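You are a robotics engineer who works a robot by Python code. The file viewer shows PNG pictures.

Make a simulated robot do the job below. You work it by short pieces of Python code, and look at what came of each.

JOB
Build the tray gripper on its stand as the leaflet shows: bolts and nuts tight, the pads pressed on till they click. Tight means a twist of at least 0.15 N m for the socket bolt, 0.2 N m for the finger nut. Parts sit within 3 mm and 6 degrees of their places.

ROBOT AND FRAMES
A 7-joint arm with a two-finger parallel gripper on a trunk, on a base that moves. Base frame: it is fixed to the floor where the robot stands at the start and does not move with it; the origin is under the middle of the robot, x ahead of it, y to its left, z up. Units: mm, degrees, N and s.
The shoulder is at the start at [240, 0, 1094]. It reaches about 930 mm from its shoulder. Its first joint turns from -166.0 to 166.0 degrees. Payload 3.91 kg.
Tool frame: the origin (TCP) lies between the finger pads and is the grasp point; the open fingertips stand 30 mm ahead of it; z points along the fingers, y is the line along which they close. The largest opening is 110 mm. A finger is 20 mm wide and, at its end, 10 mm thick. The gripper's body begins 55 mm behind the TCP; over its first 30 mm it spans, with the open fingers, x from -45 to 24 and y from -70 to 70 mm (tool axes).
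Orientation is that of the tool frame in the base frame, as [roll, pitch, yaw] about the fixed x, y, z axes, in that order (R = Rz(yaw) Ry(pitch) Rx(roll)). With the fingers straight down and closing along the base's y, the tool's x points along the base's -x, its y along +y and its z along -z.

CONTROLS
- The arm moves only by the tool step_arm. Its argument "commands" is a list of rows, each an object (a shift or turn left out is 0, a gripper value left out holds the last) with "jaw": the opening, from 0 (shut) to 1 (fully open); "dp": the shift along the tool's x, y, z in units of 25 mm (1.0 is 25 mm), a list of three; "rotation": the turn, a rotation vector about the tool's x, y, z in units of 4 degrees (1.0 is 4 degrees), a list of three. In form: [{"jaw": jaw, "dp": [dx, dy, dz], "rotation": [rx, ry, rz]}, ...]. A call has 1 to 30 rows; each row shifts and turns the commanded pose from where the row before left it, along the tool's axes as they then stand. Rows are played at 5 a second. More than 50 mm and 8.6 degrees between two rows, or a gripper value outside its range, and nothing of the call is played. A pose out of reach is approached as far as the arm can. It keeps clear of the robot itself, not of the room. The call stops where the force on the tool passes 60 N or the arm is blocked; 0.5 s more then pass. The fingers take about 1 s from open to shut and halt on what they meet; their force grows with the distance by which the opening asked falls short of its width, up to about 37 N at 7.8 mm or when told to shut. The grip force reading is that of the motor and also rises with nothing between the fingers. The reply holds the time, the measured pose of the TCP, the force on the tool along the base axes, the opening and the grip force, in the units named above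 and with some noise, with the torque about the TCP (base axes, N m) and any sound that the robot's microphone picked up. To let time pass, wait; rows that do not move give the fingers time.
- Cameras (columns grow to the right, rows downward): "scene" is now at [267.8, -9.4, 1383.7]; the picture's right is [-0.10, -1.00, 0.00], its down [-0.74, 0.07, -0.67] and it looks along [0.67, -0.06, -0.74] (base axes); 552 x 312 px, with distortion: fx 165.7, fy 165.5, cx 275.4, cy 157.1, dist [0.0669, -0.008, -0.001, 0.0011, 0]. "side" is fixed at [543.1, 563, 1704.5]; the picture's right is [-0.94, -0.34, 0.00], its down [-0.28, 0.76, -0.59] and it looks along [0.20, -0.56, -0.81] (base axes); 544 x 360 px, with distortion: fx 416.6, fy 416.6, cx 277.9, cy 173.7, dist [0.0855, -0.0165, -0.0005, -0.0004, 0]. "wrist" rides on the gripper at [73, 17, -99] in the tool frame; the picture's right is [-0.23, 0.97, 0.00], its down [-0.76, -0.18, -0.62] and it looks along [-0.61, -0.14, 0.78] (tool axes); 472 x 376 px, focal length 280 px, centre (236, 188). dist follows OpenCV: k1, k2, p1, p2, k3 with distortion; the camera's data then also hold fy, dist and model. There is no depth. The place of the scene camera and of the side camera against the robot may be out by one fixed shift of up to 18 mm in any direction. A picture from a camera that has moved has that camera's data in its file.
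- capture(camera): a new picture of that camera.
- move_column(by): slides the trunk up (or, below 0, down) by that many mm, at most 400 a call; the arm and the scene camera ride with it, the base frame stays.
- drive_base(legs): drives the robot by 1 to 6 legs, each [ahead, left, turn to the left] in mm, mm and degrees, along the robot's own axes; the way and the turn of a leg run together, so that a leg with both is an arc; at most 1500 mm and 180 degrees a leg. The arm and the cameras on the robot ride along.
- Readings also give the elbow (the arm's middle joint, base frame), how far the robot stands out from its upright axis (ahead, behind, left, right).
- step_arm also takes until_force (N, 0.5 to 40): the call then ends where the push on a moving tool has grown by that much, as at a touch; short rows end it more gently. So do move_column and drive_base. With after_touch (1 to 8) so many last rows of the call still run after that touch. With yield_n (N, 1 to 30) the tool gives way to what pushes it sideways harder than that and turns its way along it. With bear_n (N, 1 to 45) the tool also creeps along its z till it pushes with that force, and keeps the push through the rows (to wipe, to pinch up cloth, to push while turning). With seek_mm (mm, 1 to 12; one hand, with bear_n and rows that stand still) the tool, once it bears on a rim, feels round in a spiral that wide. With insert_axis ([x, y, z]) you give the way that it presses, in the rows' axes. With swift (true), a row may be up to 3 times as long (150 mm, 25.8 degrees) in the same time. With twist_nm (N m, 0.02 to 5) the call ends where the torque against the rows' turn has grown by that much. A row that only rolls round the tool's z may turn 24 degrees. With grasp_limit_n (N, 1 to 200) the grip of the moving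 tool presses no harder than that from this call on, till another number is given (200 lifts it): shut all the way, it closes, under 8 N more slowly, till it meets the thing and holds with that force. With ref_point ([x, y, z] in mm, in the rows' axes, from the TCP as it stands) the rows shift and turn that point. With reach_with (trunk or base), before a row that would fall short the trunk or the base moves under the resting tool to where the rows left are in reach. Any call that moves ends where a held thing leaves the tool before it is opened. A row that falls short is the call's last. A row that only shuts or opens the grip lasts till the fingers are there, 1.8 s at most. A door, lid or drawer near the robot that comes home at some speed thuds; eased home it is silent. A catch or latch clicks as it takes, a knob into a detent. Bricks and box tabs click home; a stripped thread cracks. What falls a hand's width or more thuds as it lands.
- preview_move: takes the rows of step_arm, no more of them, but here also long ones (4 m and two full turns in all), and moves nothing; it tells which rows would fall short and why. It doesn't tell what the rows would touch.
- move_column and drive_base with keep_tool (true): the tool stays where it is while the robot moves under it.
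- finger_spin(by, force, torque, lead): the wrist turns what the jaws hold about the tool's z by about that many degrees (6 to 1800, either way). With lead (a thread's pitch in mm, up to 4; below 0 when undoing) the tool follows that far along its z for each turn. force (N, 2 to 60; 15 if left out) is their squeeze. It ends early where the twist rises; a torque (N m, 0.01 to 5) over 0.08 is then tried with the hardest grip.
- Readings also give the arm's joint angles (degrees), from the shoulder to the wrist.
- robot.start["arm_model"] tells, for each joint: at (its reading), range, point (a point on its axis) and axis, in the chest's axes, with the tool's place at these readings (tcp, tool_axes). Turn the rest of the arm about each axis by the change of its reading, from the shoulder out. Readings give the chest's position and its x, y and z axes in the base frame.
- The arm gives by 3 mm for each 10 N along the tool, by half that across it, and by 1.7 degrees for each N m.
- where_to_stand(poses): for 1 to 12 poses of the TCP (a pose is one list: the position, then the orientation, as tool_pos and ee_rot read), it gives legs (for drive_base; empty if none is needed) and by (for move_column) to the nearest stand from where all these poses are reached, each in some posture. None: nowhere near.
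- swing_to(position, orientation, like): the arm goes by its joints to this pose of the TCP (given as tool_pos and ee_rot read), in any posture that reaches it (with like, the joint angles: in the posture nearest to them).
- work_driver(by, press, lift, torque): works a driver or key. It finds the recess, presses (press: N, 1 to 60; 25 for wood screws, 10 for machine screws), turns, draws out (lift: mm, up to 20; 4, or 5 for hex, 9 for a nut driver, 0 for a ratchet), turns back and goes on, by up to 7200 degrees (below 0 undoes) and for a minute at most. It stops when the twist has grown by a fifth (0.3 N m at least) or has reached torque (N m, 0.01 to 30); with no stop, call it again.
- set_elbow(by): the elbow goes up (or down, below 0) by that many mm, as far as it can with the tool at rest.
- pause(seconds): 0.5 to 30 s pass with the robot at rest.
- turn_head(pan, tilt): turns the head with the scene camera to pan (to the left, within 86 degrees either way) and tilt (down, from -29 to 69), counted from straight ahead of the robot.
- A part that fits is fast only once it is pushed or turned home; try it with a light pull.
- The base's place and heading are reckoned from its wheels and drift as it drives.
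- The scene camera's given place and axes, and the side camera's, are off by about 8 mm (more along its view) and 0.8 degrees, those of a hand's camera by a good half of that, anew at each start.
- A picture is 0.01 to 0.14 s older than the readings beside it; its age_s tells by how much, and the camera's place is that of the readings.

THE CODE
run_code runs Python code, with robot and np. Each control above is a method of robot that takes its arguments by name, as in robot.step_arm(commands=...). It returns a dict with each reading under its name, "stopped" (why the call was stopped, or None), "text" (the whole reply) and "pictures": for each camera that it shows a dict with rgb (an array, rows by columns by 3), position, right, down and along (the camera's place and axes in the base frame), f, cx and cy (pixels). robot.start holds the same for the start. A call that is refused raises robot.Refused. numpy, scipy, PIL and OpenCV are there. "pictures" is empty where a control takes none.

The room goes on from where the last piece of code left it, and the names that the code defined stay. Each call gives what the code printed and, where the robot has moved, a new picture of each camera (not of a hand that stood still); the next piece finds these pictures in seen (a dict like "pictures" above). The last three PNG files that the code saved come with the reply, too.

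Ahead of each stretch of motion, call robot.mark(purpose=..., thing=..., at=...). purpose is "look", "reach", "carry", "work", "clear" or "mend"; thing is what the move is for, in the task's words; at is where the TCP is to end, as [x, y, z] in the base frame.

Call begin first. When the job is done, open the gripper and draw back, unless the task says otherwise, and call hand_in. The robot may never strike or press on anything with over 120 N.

Request:
begin()

```text
The code runs in /workdir/runs/start0.
t: 0.0
tool_pos: [515.7, 48.8, 1149.5]
ee_rot: [-180.0, 0.1, 180.0]
contact_force: [0.7, 0.8, 1.1]
ft_torque: [0.02, 0.0, -0.01]
width: 110.1
grip_force: 0.0
joint angles: [60.9, 108.3, -50.6, 127.4, -50.0, 106.8, -100.7]
elbow: [426.3, -281.0, 1230.7]
trunk travel left (down, up): [-609.0, 73.0]
robot x, y, heading: [1.3, 0.6, -0.1]
stands out: [561.0, 340.0, 340.0, 345.0]
chest position: [139.8, 0.6, 1093.8]
chest axes: [[1.0, 0.0, 0.0], [0.0, 1.0, 0.0], [0.0, 0.0, 1.0]]
head pan, tilt: [-5.5, 47.7]
at 0 s; pictures: scene, wrist, side
```

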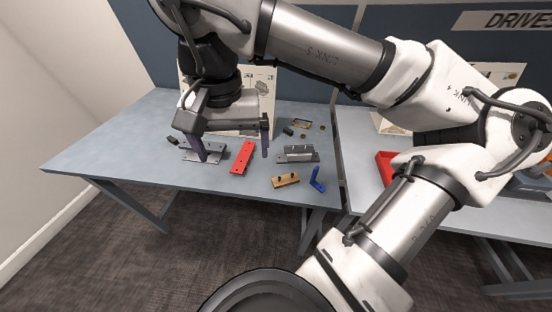

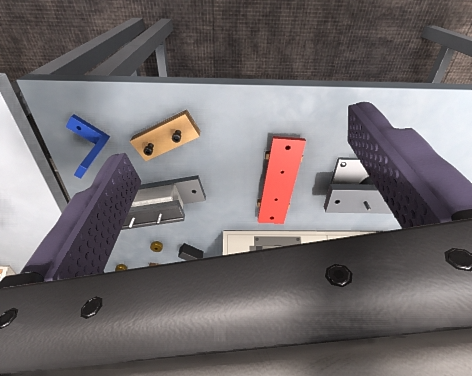

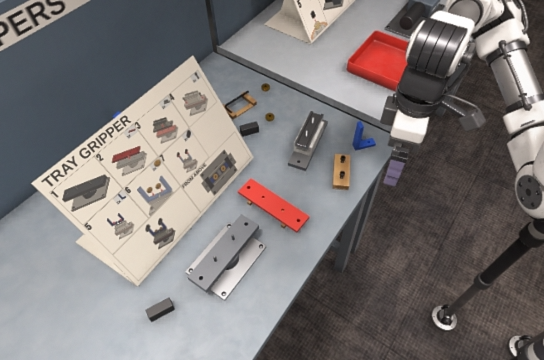

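```python
from PIL import Image
import cv2, json
print(robot.start.keys())
print(robot.start['arm_model'])
for k,p in robot.start['pictures'].items():
    print(k,{a:b for a,b in p.items() if a!='rgb'})
def zoom(p,box,s,name):
    im=Image.fromarray(p['rgb'] if isinstance(p,dict) else p)
    if box: im=im.crop(box)
    im=im.resize((int(im.width*s),int(im.height*s)),Image.LANCZOS); im.save(name)
P=robot.start['pictures']
zoom(P['side'],(20,45,270,295),5,'a.png')
zoom(P['side'],(130,70,400,330),5,'b.png')
zoom(P['scene'],(150,50,350,210),6,'c.png')
```

```text
dict_keys(['stopped', 'text', 't', 'tool_pos', 'ee_rot', 'contact_force', 'ft_torque', 'width', 'grip_force', 'joint angles', 'elbow', 'trunk travel left (down, up)', 'robot x, y, heading', 'stands out', 'chest position', 'chest axes', 'head pan, tilt', 'pictures', 'arm_model'])
{'at': [60.86, 108.3, -50.56, 127.42, -49.98, 106.75, -100.69], 'range': [[-164.0, 164.0], [-66.0, 124.0], [-147.0, 147.0], [2.0, 147.0], [-164.0, 164.0], [-115.0, 115.0], [-172.0, 172.0]], 'point': [[100.0, 0.0, 100.0], [100.0, 0.0, 0.0], [149.9, -89.6, 33.9], [286.8, -279.1, 134.3], [332.6, -182.1, 189.3], [376.1, 48.2, 259.8], [376.1, 48.2, 189.8]], 'axis': [[0.0, 0.0, -1.0], [-0.8734, -0.487, 0.0], [0.4624, -0.8292, 0.314], [-0.6729, -0.0975, 0.7333], [0.1777, 0.941, 0.2882], [-0.9826, 0.1856, -0.0001], [0.0001, -0.0001, -1.0]], 'slides': [False, False, False, False, False, False, False], 'tcp': [376.1, 48.2, 54.8], 'tool_axes': [[-1.0, 0.0001, -0.0001], [0.0001, 1.0, -0.0001], [0.0001, -0.0001, -1.0]]}
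scene {'position': array([ 267.8,   -9.4, 1383.7]), 'right': array([-0.0957, -0.9954,  0.    ]), 'down': array([-0.736 ,  0.0707, -0.6733]), 'along': array([ 0.6702, -0.0644, -0.7393]), 'f': 165.7, 'cx': 275.4, 'cy': 157.1, 'fy': 165.5, 'dist': array([ 0.0669, -0.008 , -0.001 ,  0.0011,  0.    ]), 'model': 'radial', 'age_s': 0.048}
wrist {'position': array([ 443.3,   65.4, 1248.8]), 'right': array([2.249e-01, 9.744e-01, 7.000e-04]), 'down': array([ 0.7613, -0.1761,  0.624 ]), 'along': array([ 0.6081, -0.1398, -0.7815]), 'f': 280.1, 'cx': 236.0, 'cy': 188.0, 'age_s': 0.051}
side {'position': array([ 543.1,  563. , 1704.5]), 'right': array([-0.9398, -0.3416,  0.    ]), 'down': array([-0.2751,  0.757 , -0.5927]), 'along': array([ 0.2025, -0.5571, -0.8054]), 'f': 416.6, 'cx': 277.9, 'cy': 173.7, 'fy': 416.6, 'dist': array([ 0.0855, -0.0165, -0.0005, -0.0004,  0.    ]), 'model': 'radial', 'age_s': 0.033}
at 0 s; pictures: a.png, b.png, c.png
```

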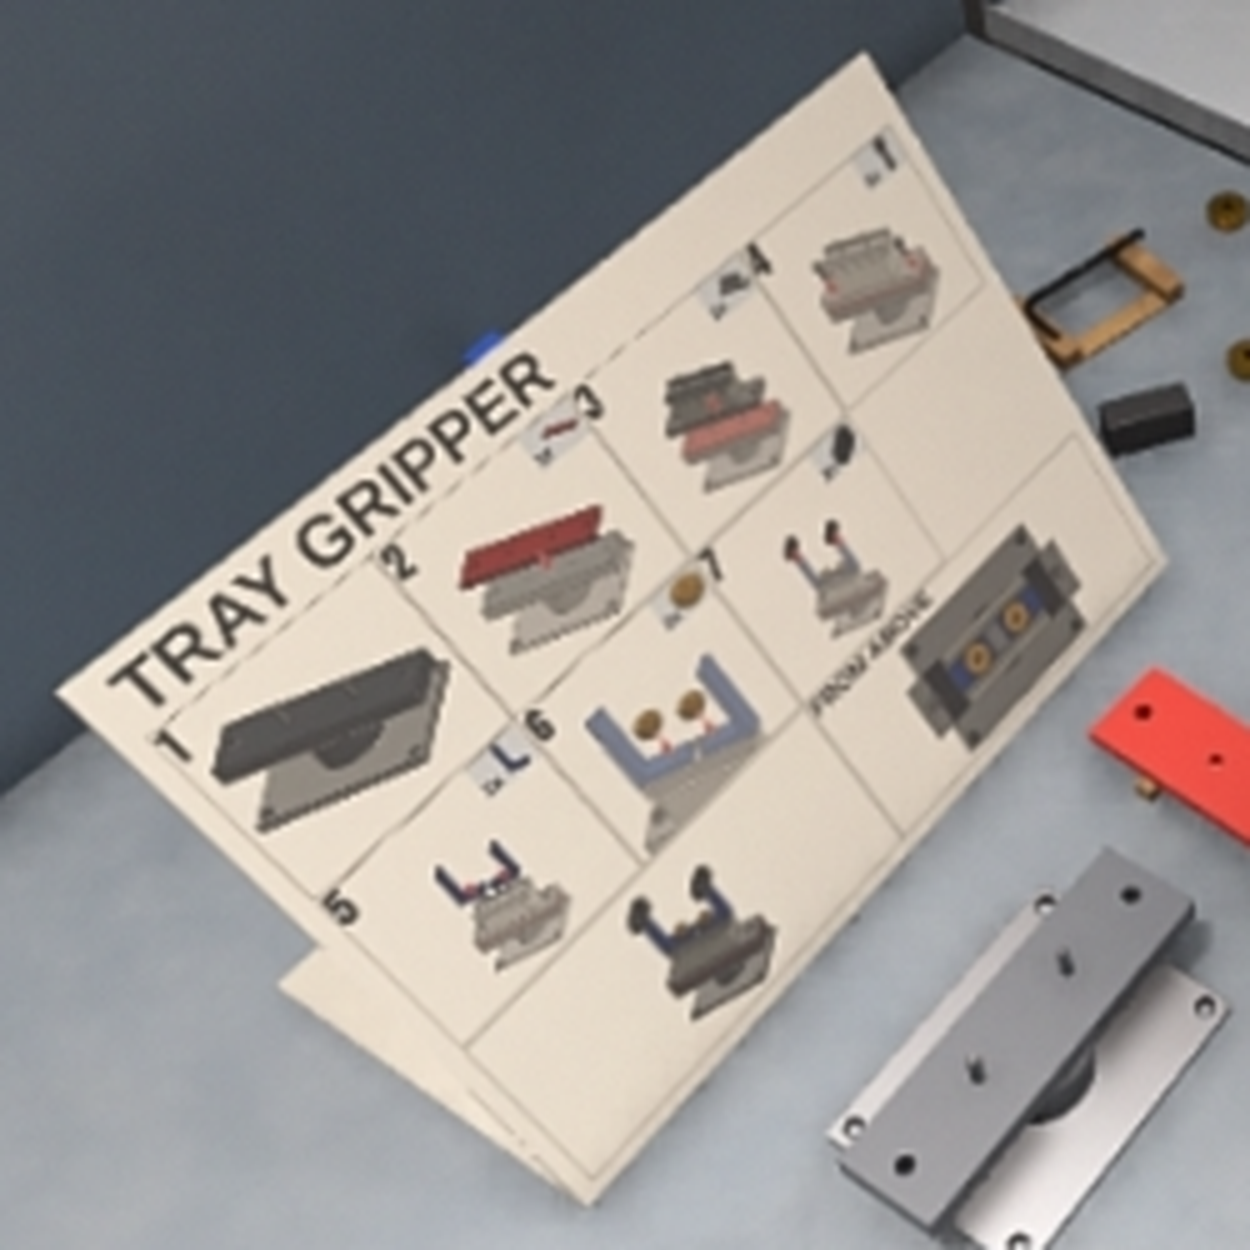

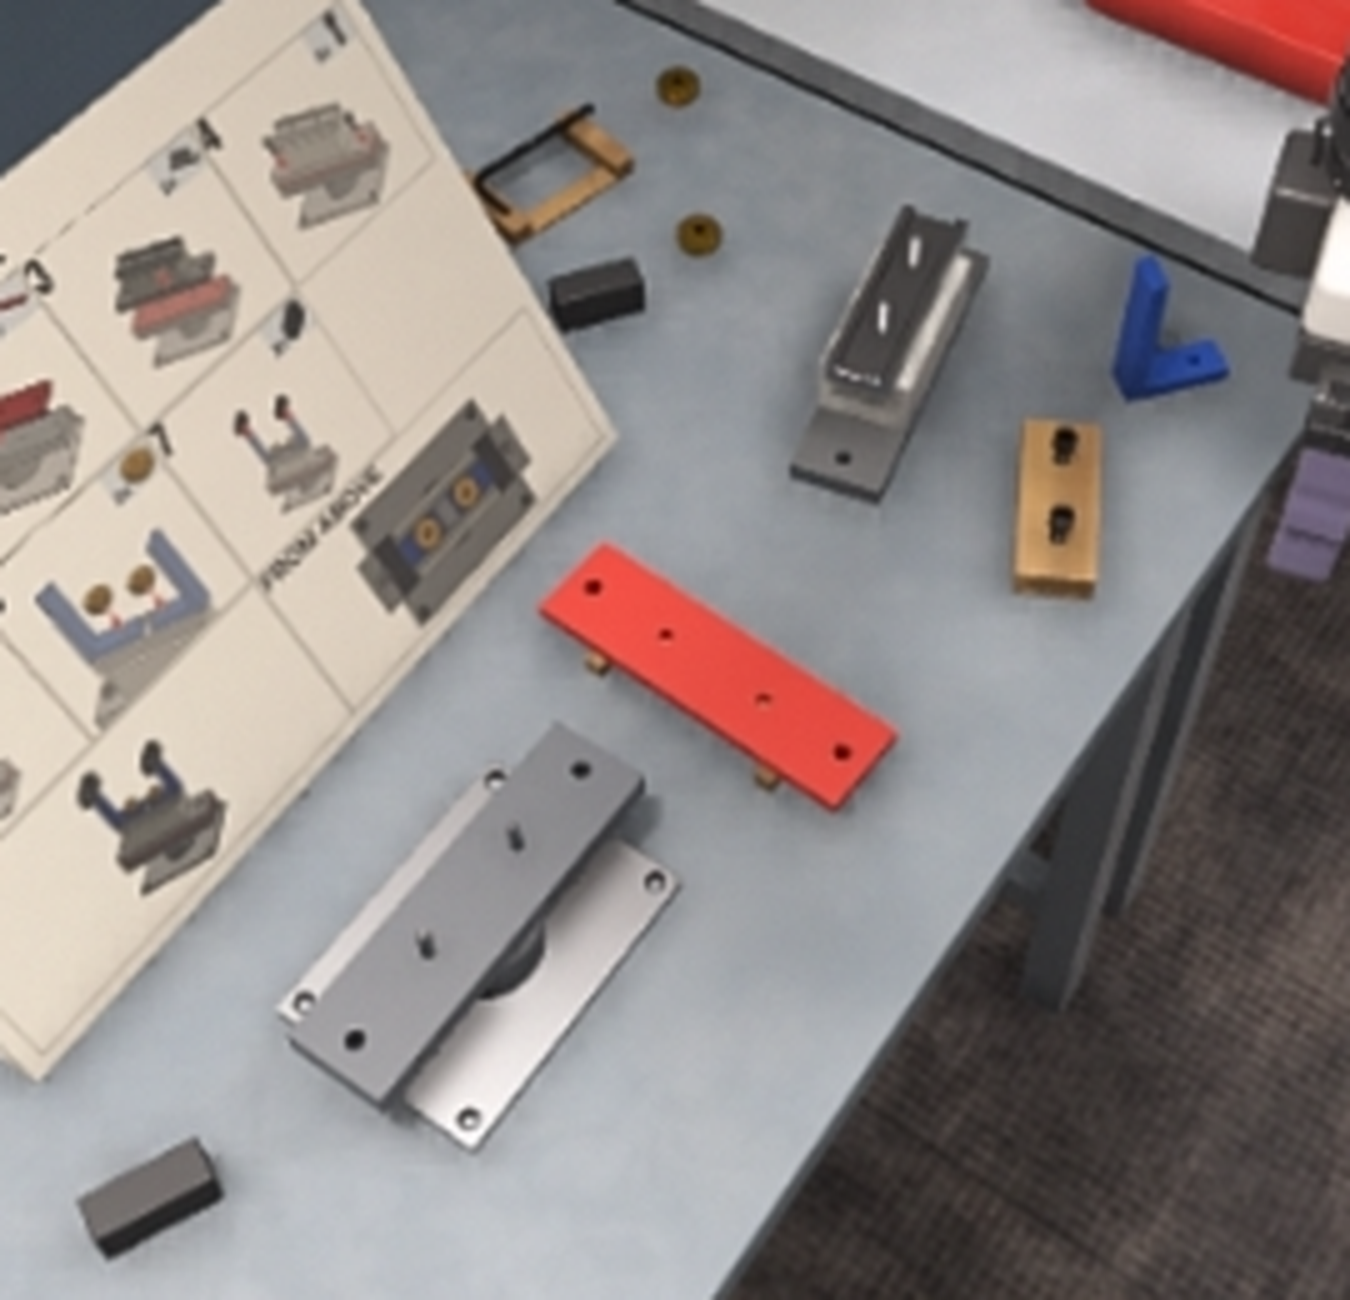

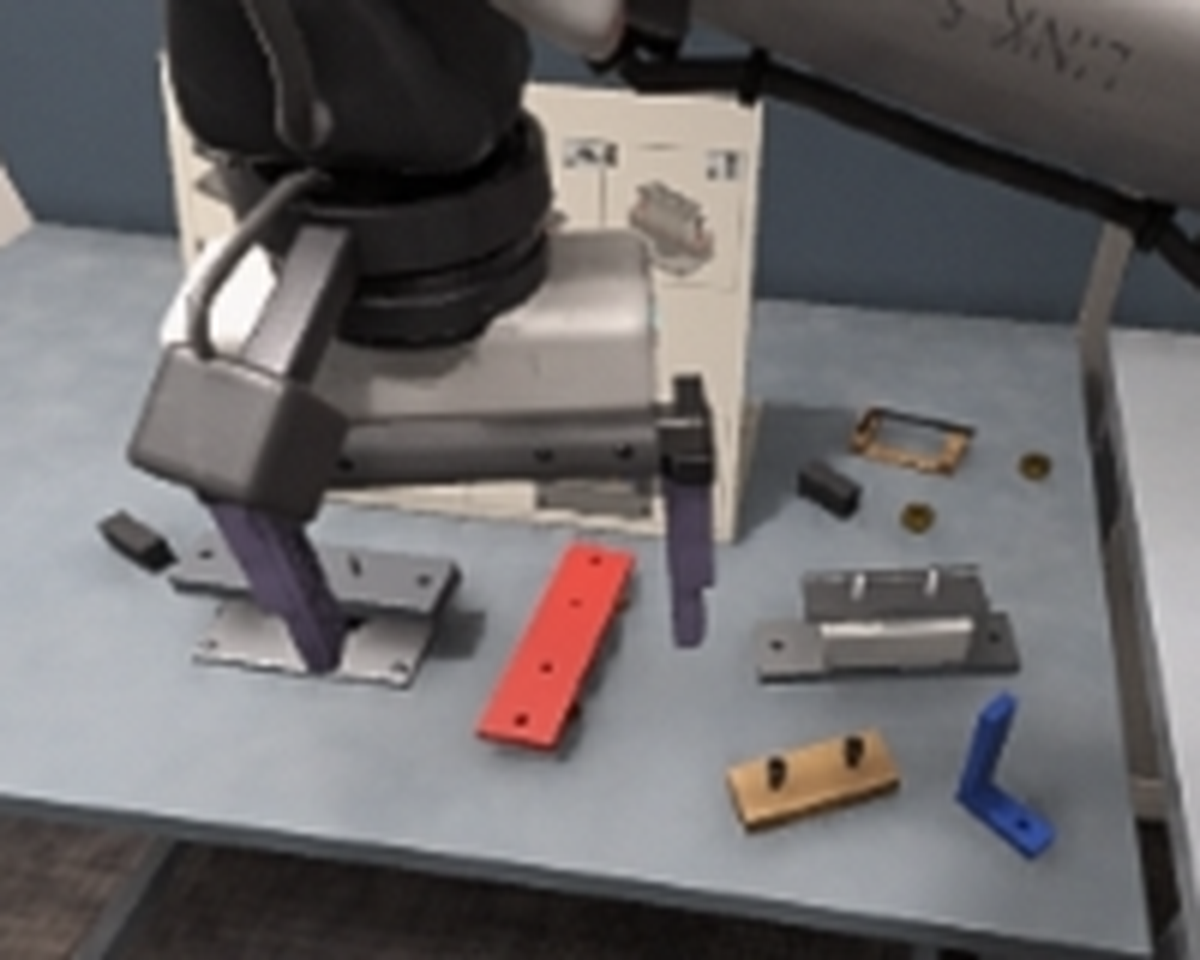

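```python
from scipy.spatial.transform import Rotation as Rot
def ray(p,uv):
    K=np.array([[p['f'],0,p['cx']],[0,p.get('fy',p['f']),p['cy']],[0,0,1.]])
    d=p.get('dist',None)
    xy=cv2.undistortPoints(np.array([[uv]],float),K,np.array(d) if d is not None else None)[0,0]
    v=xy[0]*np.array(p['right'])+xy[1]*np.array(p['down'])+np.array(p['along'])
    return np.array(p['position'],float),v/np.linalg.norm(v)
def proj(p,X):
    X=np.atleast_2d(np.array(X,float))-p['position']
    c=np.stack([X@p['right'],X@p['down'],X@p['along']],1)
    K=np.array([[p['f'],0,p['cx']],[0,p.get('fy',p['f']),p['cy']],[0,0,1.]])
    d=p.get('dist',np.zeros(5))
    return cv2.projectPoints(c,np.zeros(3),np.zeros(3),K,np.array(d,float))[0][:,0]
def onz(p,uv,z):
    o,v=ray(p,uv); return o+v*(z-o[2])/v[2]
def tri(obs):
    A=np.zeros((3,3));b=np.zeros(3);rs=[ray(p,uv) for p,uv in obs]
    for o,v in rs:
        M=np.eye(3)-np.outer(v,v);A+=M;b+=M@o
    X=np.linalg.solve(A,b)
    return X,[round(float(np.linalg.norm(np.cross(X-o,v))),1) for o,v in rs]
def cap(cam,n=6):
    ps=[robot.capture(camera=cam)['pictures'][cam] for i in range(n)]
    p=dict(ps[-1]); p['rgb']=np.clip(np.mean([q['rgb'].astype(float) for q in ps],0)+.5,0,255).astype(np.uint8)
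    for k in ['position','right','down','along']: p[k]=np.mean([q[k] for q in ps],0)
    return p
np.set_printoptions(precision=2,suppress=True)
S0=cap('side',12);C0=cap('scene',12);W0=cap('wrist',12)
from PIL import ImageDraw
def zg(p,box,s,name,step=10,pts=None,gamma=1.0):
    a=p['rgb']
    if gamma!=1: a=(255*(a/255.)**gamma).astype(np.uint8)
    if box is None: box=(0,0,a.shape[1],a.shape[0])
    im=Image.fromarray(a).crop(box); im=im.resize((int(im.width*s),int(im.height*s)),Image.BICUBIC)
    d=ImageDraw.Draw(im)
    for x in range((box[0]//step+1)*step,box[2],step):
        X=(x-box[0]+.5)*s; d.line([(X,0),(X,8)],fill=(255,255,0)); d.text((X+2,8),str(x),fill=(255,255,0))
        for y in range((box[1]//step+1)*step,box[3],step):
            Y=(y-box[1]+.5)*s; d.point([(X,Y),(X+1,Y),(X,Y+1),(X+1,Y+1)],fill=(0,255,0))
    for y in range((box[1]//step+1)*step,box[3],step):
        Y=(y-box[1]+.5)*s; d.line([(0,Y),(8,Y)],fill=(255,255,0)); d.text((10,Y-5),str(y),fill=(255,255,0))
    if pts is not None:
        for u,v in pts:
            X=(u-box[0]+.5)*s;Y=(v-box[1]+.5)*s
            d.line([(X-6,Y),(X+6,Y)],fill=(255,0,255));d.line([(X,Y-6),(X,Y+6)],fill=(255,0,255))
    im.save(name)
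zg(W0,(50,90,400,290),4,'a.png',20)
zg(S0,(130,70,400,330),5,'b.png',20)
zg(C0,(150,100,350,210),7,'c.png',20)
print(robot.capture(camera='side')['text'])
```

```text
taken
at 0 s; pictures: a.png, b.png, c.png
```

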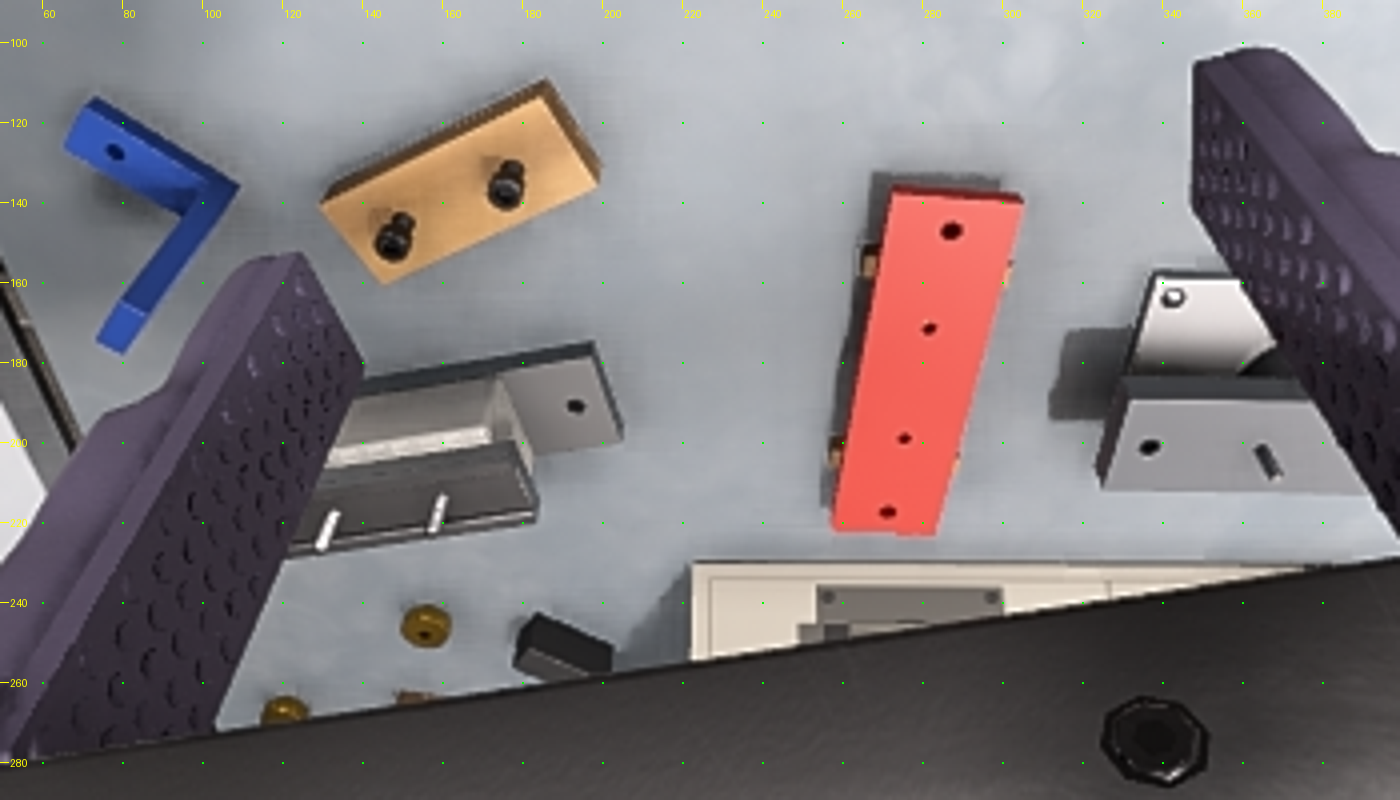

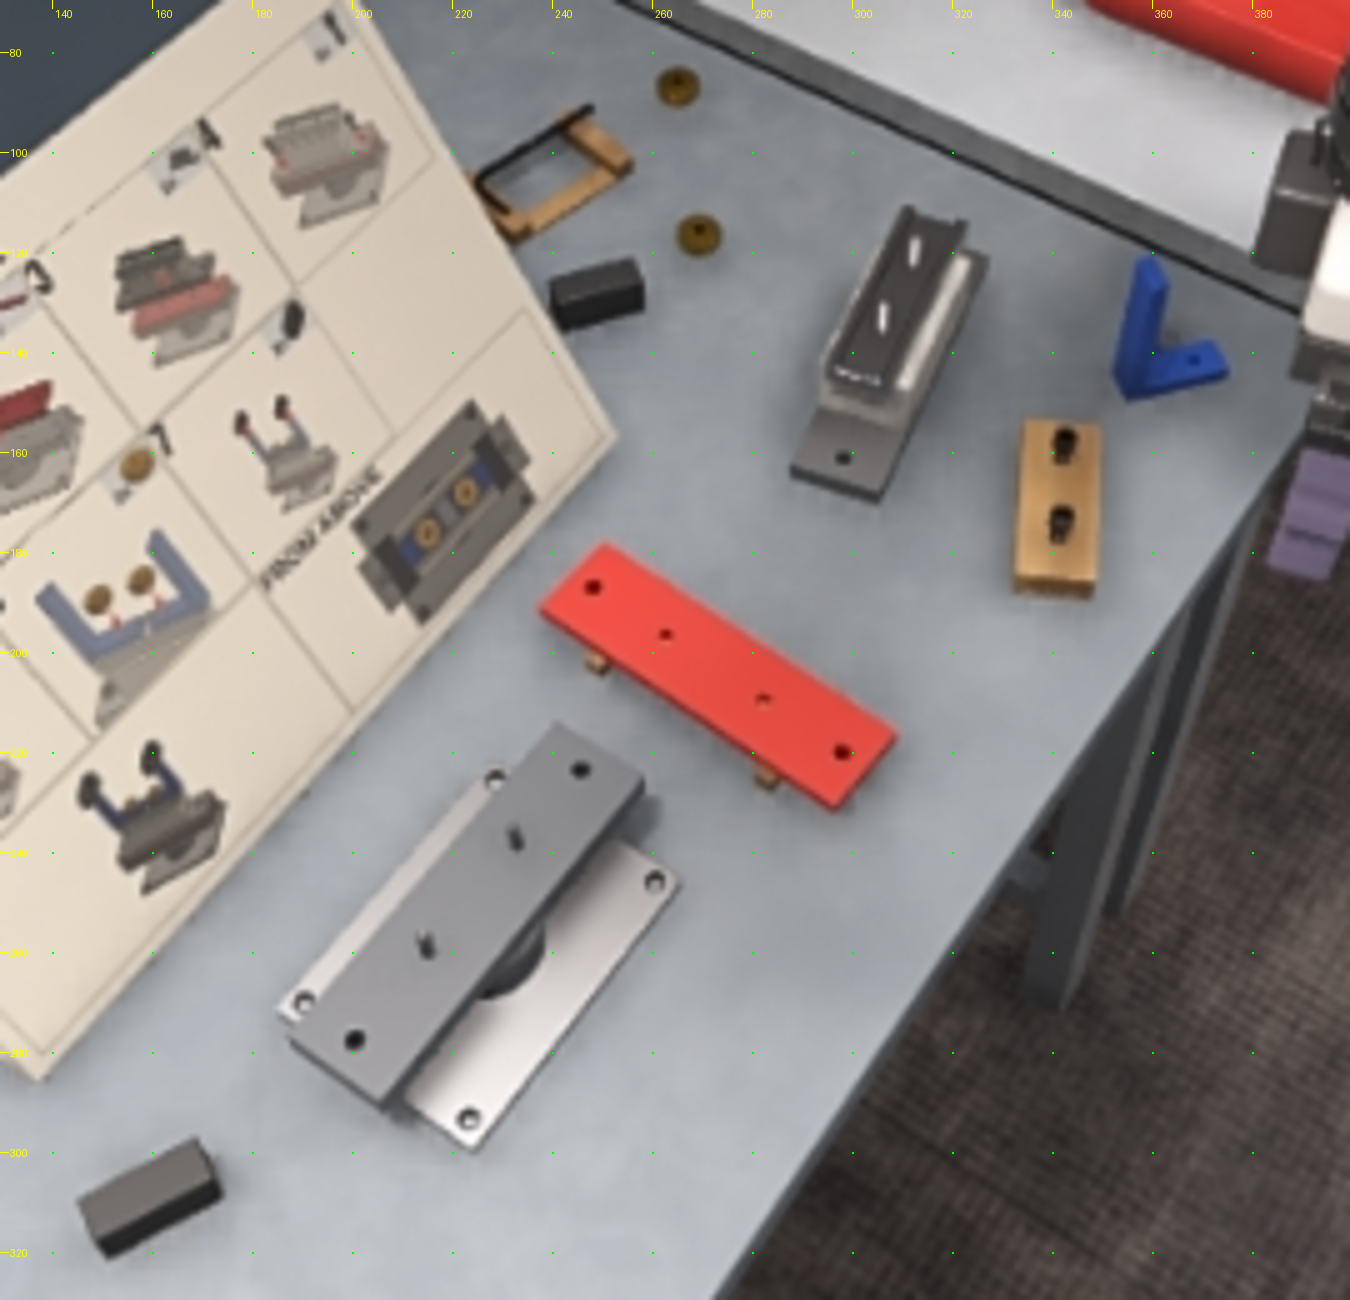

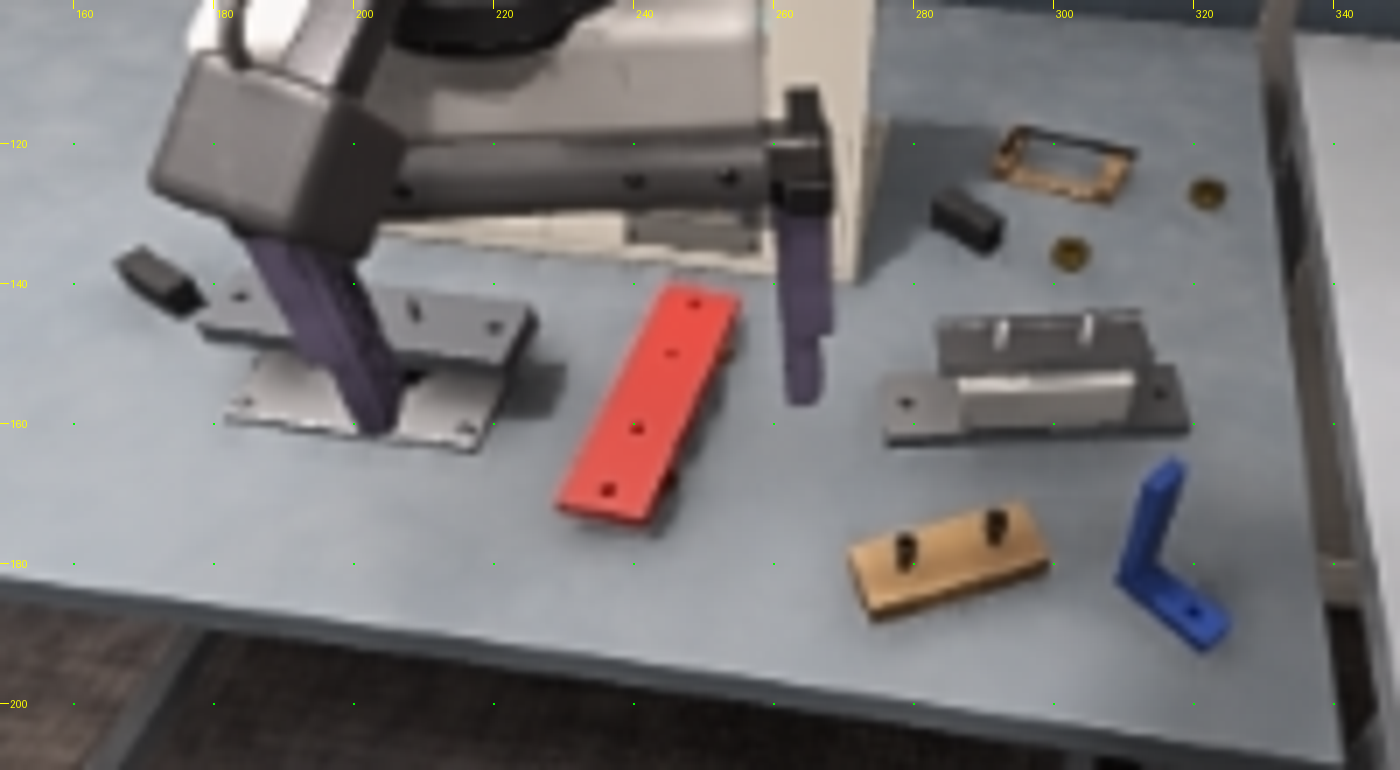

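```python
def U(box,s): return lambda x,y:(box[0]+x/s-.5,box[1]+y/s-.5)
w=U((50,90),4);s_=U((130,70),5);c=U((150,100),7)
F={
'red_h1':[(W0,w(951,231)),(S0,s_(842,752)),(C0,c(608,490))],
'red_p1':[(W0,w(929,328)),(S0,s_(764,699)),(C0,c(637,428))],
'red_p2':[(W0,w(904,438)),(S0,s_(666,634)),(C0,c(671,353))],
'red_h2':[(W0,w(888,512)),(S0,s_(593,587)),(C0,c(694,303))],
'stand_hR':[(W0,w(1150,447)),(S0,s_(581,769)),(C0,c(494,327))],
'stand_hL':[(S0,s_(354,1040)),(C0,c(240,296))],
'stand_pinR_base':[(W0,w(1261,449)),(S0,s_(516,846)),(C0,c(417,319))],
'stand_footR':[(W0,w(1173,297)),(S0,s_(655,881)),(C0,c(466,428))],
'body_h':[(W0,w(576,406)),(S0,s_(843,458)),(C0,c(906,403))],
'stud1top':[(W0,w(435,530)),(S0,s_(883,303)),(C0,c(1002,321))],
'stud2top':[(W0,w(321,548)),(S0,s_(915,237)),(C0,c(1089,316))],
'fing_h':[(W0,w(115,152)),(S0,s_(1193,360)),(C0,c(1193,611))],
'fing_top':[(W0,w(121,327)),(S0,s_(1151,270)),(C0,c(1165,475))],
'bolt1':[(W0,w(505,193)),(S0,s_(1061,518)),(C0,c(906,542))],
'bolt2':[(W0,w(391,245)),(S0,s_(1065,438)),(C0,c(997,518))],
'nut1':[(W0,w(424,635)),(S0,s_(699,230)),(C0,c(1071,251))],
'nut2':[(S0,s_(678,82)),(C0,c(1208,189))],
'pad1':[(S0,s_(596,283)),(C0,c(966,210))],
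'pad2':[(S0,s_(147,1188)),(C0,c(155,272))],
'keybend':[(S0,s_(480,180)),(C0,c(1018,131))],
'keyend':[(S0,s_(592,108)),(C0,c(1137,155))],
'leaf_BR':[(W0,w(692,562)),(S0,s_(618,434)),(C0,c(857,283))],
}
for k,o in F.items(): print(k,*tri(o), tri(o[:2])[0] if len(o)==3 else '')
zg(S0,(0,30,290,300),4.5,'a.png',20)
zg(C0,(130,20,400,220),5,'b.png',20)
```

```text
red_h1 [666.    97.93 885.91] [6.0, 5.4, 3.8] [667.24  95.05 878.53]
red_p1 [707.82  84.3  887.16] [5.8, 5.2, 4.0] [709.38  81.32 879.83]
red_p2 [762.59  66.75 888.78] [5.8, 5.6, 4.9] [764.49  63.58 880.64]
red_h2 [804.76  53.65 888.98] [5.8, 5.7, 5.1] [806.96  50.39 880.94]
stand_hR [764.76 161.8  916.56] [6.4, 5.2, 5.5] [766.5  159.19 908.93]
stand_hL [798.07 309.48 924.62] [3.0, 3.0] 
stand_pinR_base [776.36 205.43 915.94] [6.8, 4.8, 5.7] [778.31 202.87 908.29]
stand_footR [724.27 182.17 876.42] [6.5, 5.5, 5.8] [725.62 179.77 867.52]
body_h [718.8  -67.58 880.61] [4.3, 5.6, 2.9] [719.8  -70.2  875.24]
stud1top [ 717.07 -117.64  944.2 ] [2.7, 5.1, 2.7] [ 716.63 -117.58  942.62]
stud2top [ 715.18 -164.47  945.42] [2.2, 5.0, 2.9] [ 714.07 -162.99  945.21]
fing_h [ 569.21 -194.84  876.45] [3.9, 6.0, 2.1] [ 568.08 -191.57  879.04]
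fing_top [ 598.39 -174.34  952.97] [3.1, 4.7, 1.8] [ 596.81 -169.62  956.96]
bolt1 [606.06 -54.01 900.62] [4.4, 6.7, 2.9] [606.11 -56.09 895.43]
bolt2 [ 616.28 -101.51  901.46] [3.6, 6.3, 2.9] [ 615.92 -102.33  898.42]
nut1 [ 841.47 -189.27  882.87] [3.3, 5.3, 2.7] [ 841.61 -190.    880.5 ]
nut2 [ 894.23 -293.4   883.62] [4.4, 4.4] 
pad1 [ 875.   -122.07  894.53] [4.2, 4.2] 
pad2 [853.23 381.5  900.52] [2.5, 2.5] 
keybend [ 964.58 -173.06  891.88] [3.9, 3.9] 
keyend [ 930.56 -251.65  888.7 ] [4.8, 4.8] 
leaf_BR [833.35 -48.   872.57] [3.3, 4.6, 3.9] [834.52 -50.1  867.27]
at 0 s; pictures: a.png, b.png
```

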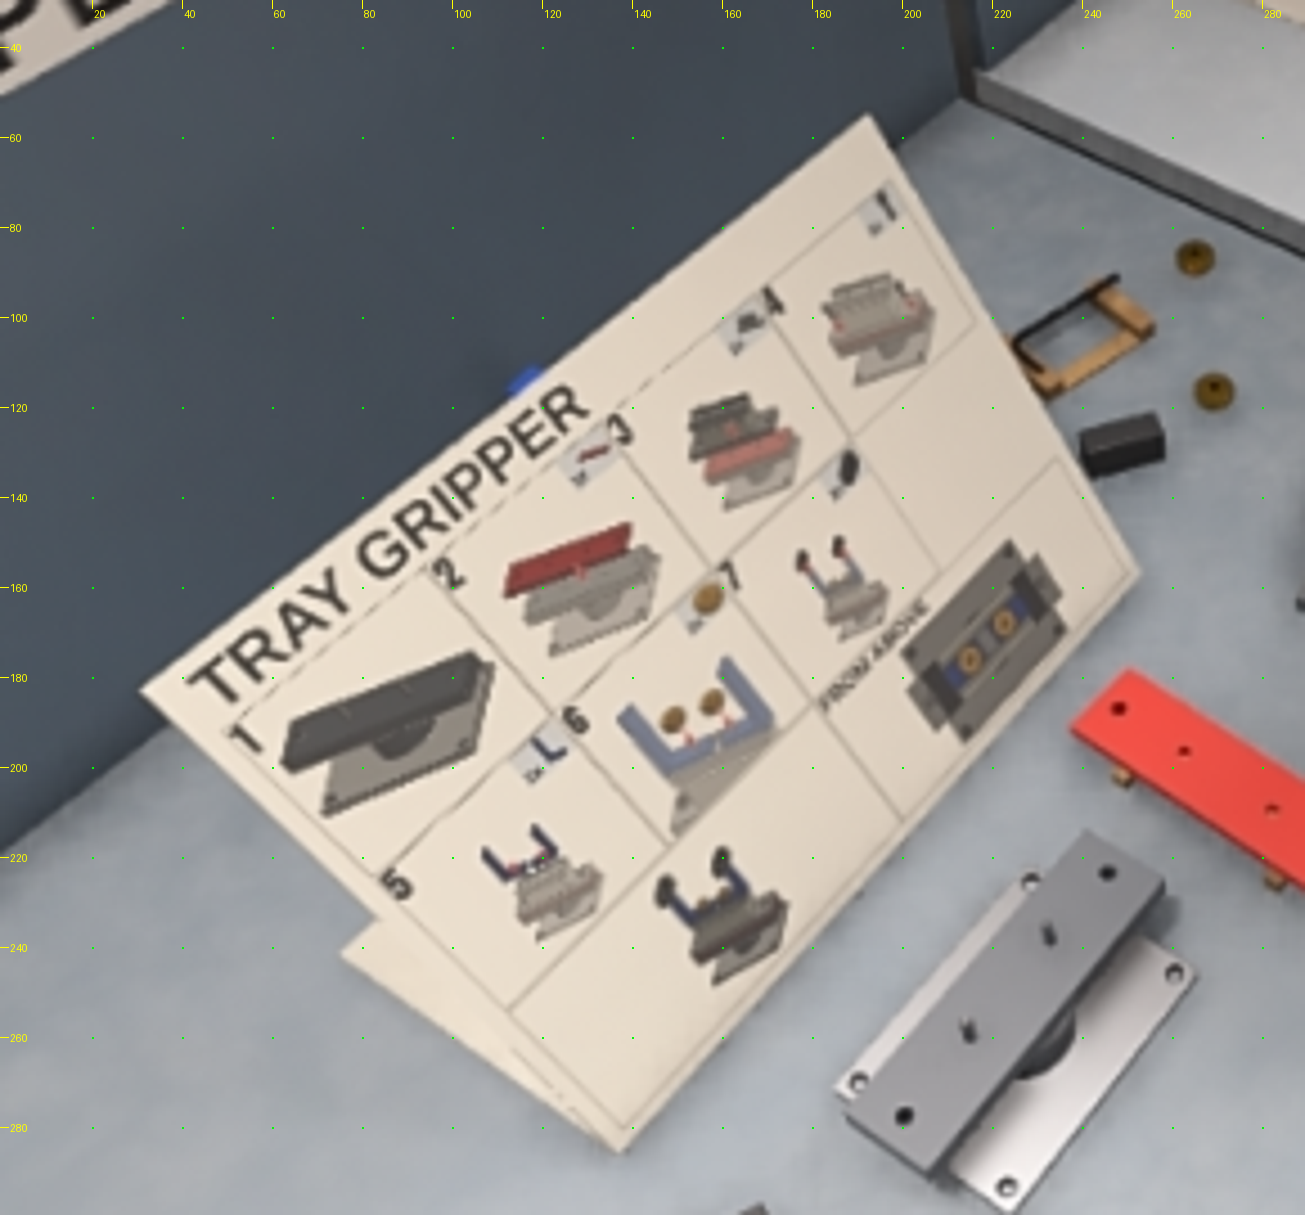

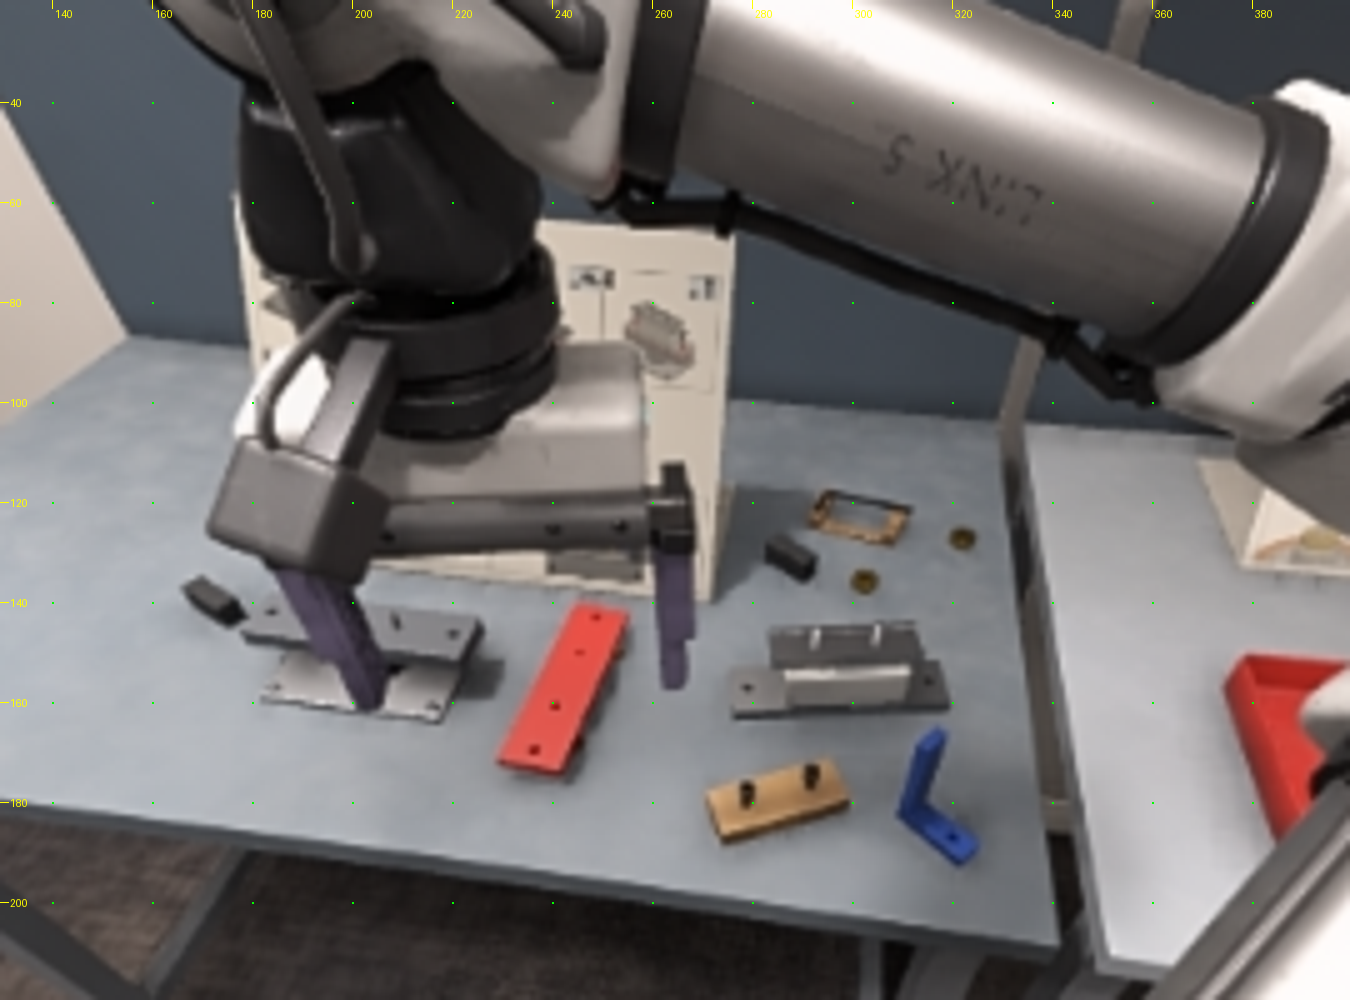

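```python
a=U((0,30),4.5); b=U((130,20),5)
TL,TR,BR,BL=a(138,690),a(868,112),a(1142,572),a(621,1155)
print('TL',tri([(S0,TL),(C0,b(232,195))]),'TR',tri([(S0,TR),(C0,b(738,228))]))
print('BL',onz(S0,BL,872),'BR',onz(S0,BR,872),'backL',onz(S0,a(340,953),872))
for z in (872,880,950): print('blue',onz(S0,a(525,382),z))
print('table far corner',onz(S0,a(960,100),872),onz(S0,a(0,850),872),onz(C0,b(1000,412),872),onz(C0,b(130,337),872),onz(C0,b(1057,945),872),onz(C0,b(0,795),872))
H=cv2.getPerspectiveTransform(np.float32([TL,TR,BR,BL]),np.float32([[0,0],[1400,0],[1400,1100],[0,1100]]))
Image.fromarray(cv2.warpPerspective(S0['rgb'],H,(1400,1100),flags=cv2.INTER_LANCZOS4)).save('a.png')
zg(S0,None,2.5,'b.png',50)
zg(C0,None,2.5,'c.png',50)
```

```text
TL (array([1063.39,  320.26, 1134.5 ]), [4.2, 4.2]) TR (array([ 972.89,  -79.34, 1131.49]), [7.7, 7.7])
BL [924.56 353.58 872.  ] BR [830.11 -42.33 872.  ] backL [1104.73  309.64  872.  ]
blue [1235.59  -50.86  872.  ]
blue [1228.93  -44.96  880.  ]
blue [1170.71    6.65  950.  ]
table far corner [1105.06 -388.12  872.  ] [1293.14  315.56  872.  ] [1137.83 -411.81  872.  ] [1408.74  651.33  872.  ] [ 488.59 -242.03  872.  ] [677.58 479.08 872.  ]
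at 0 s; pictures: a.png, b.png, c.png
```

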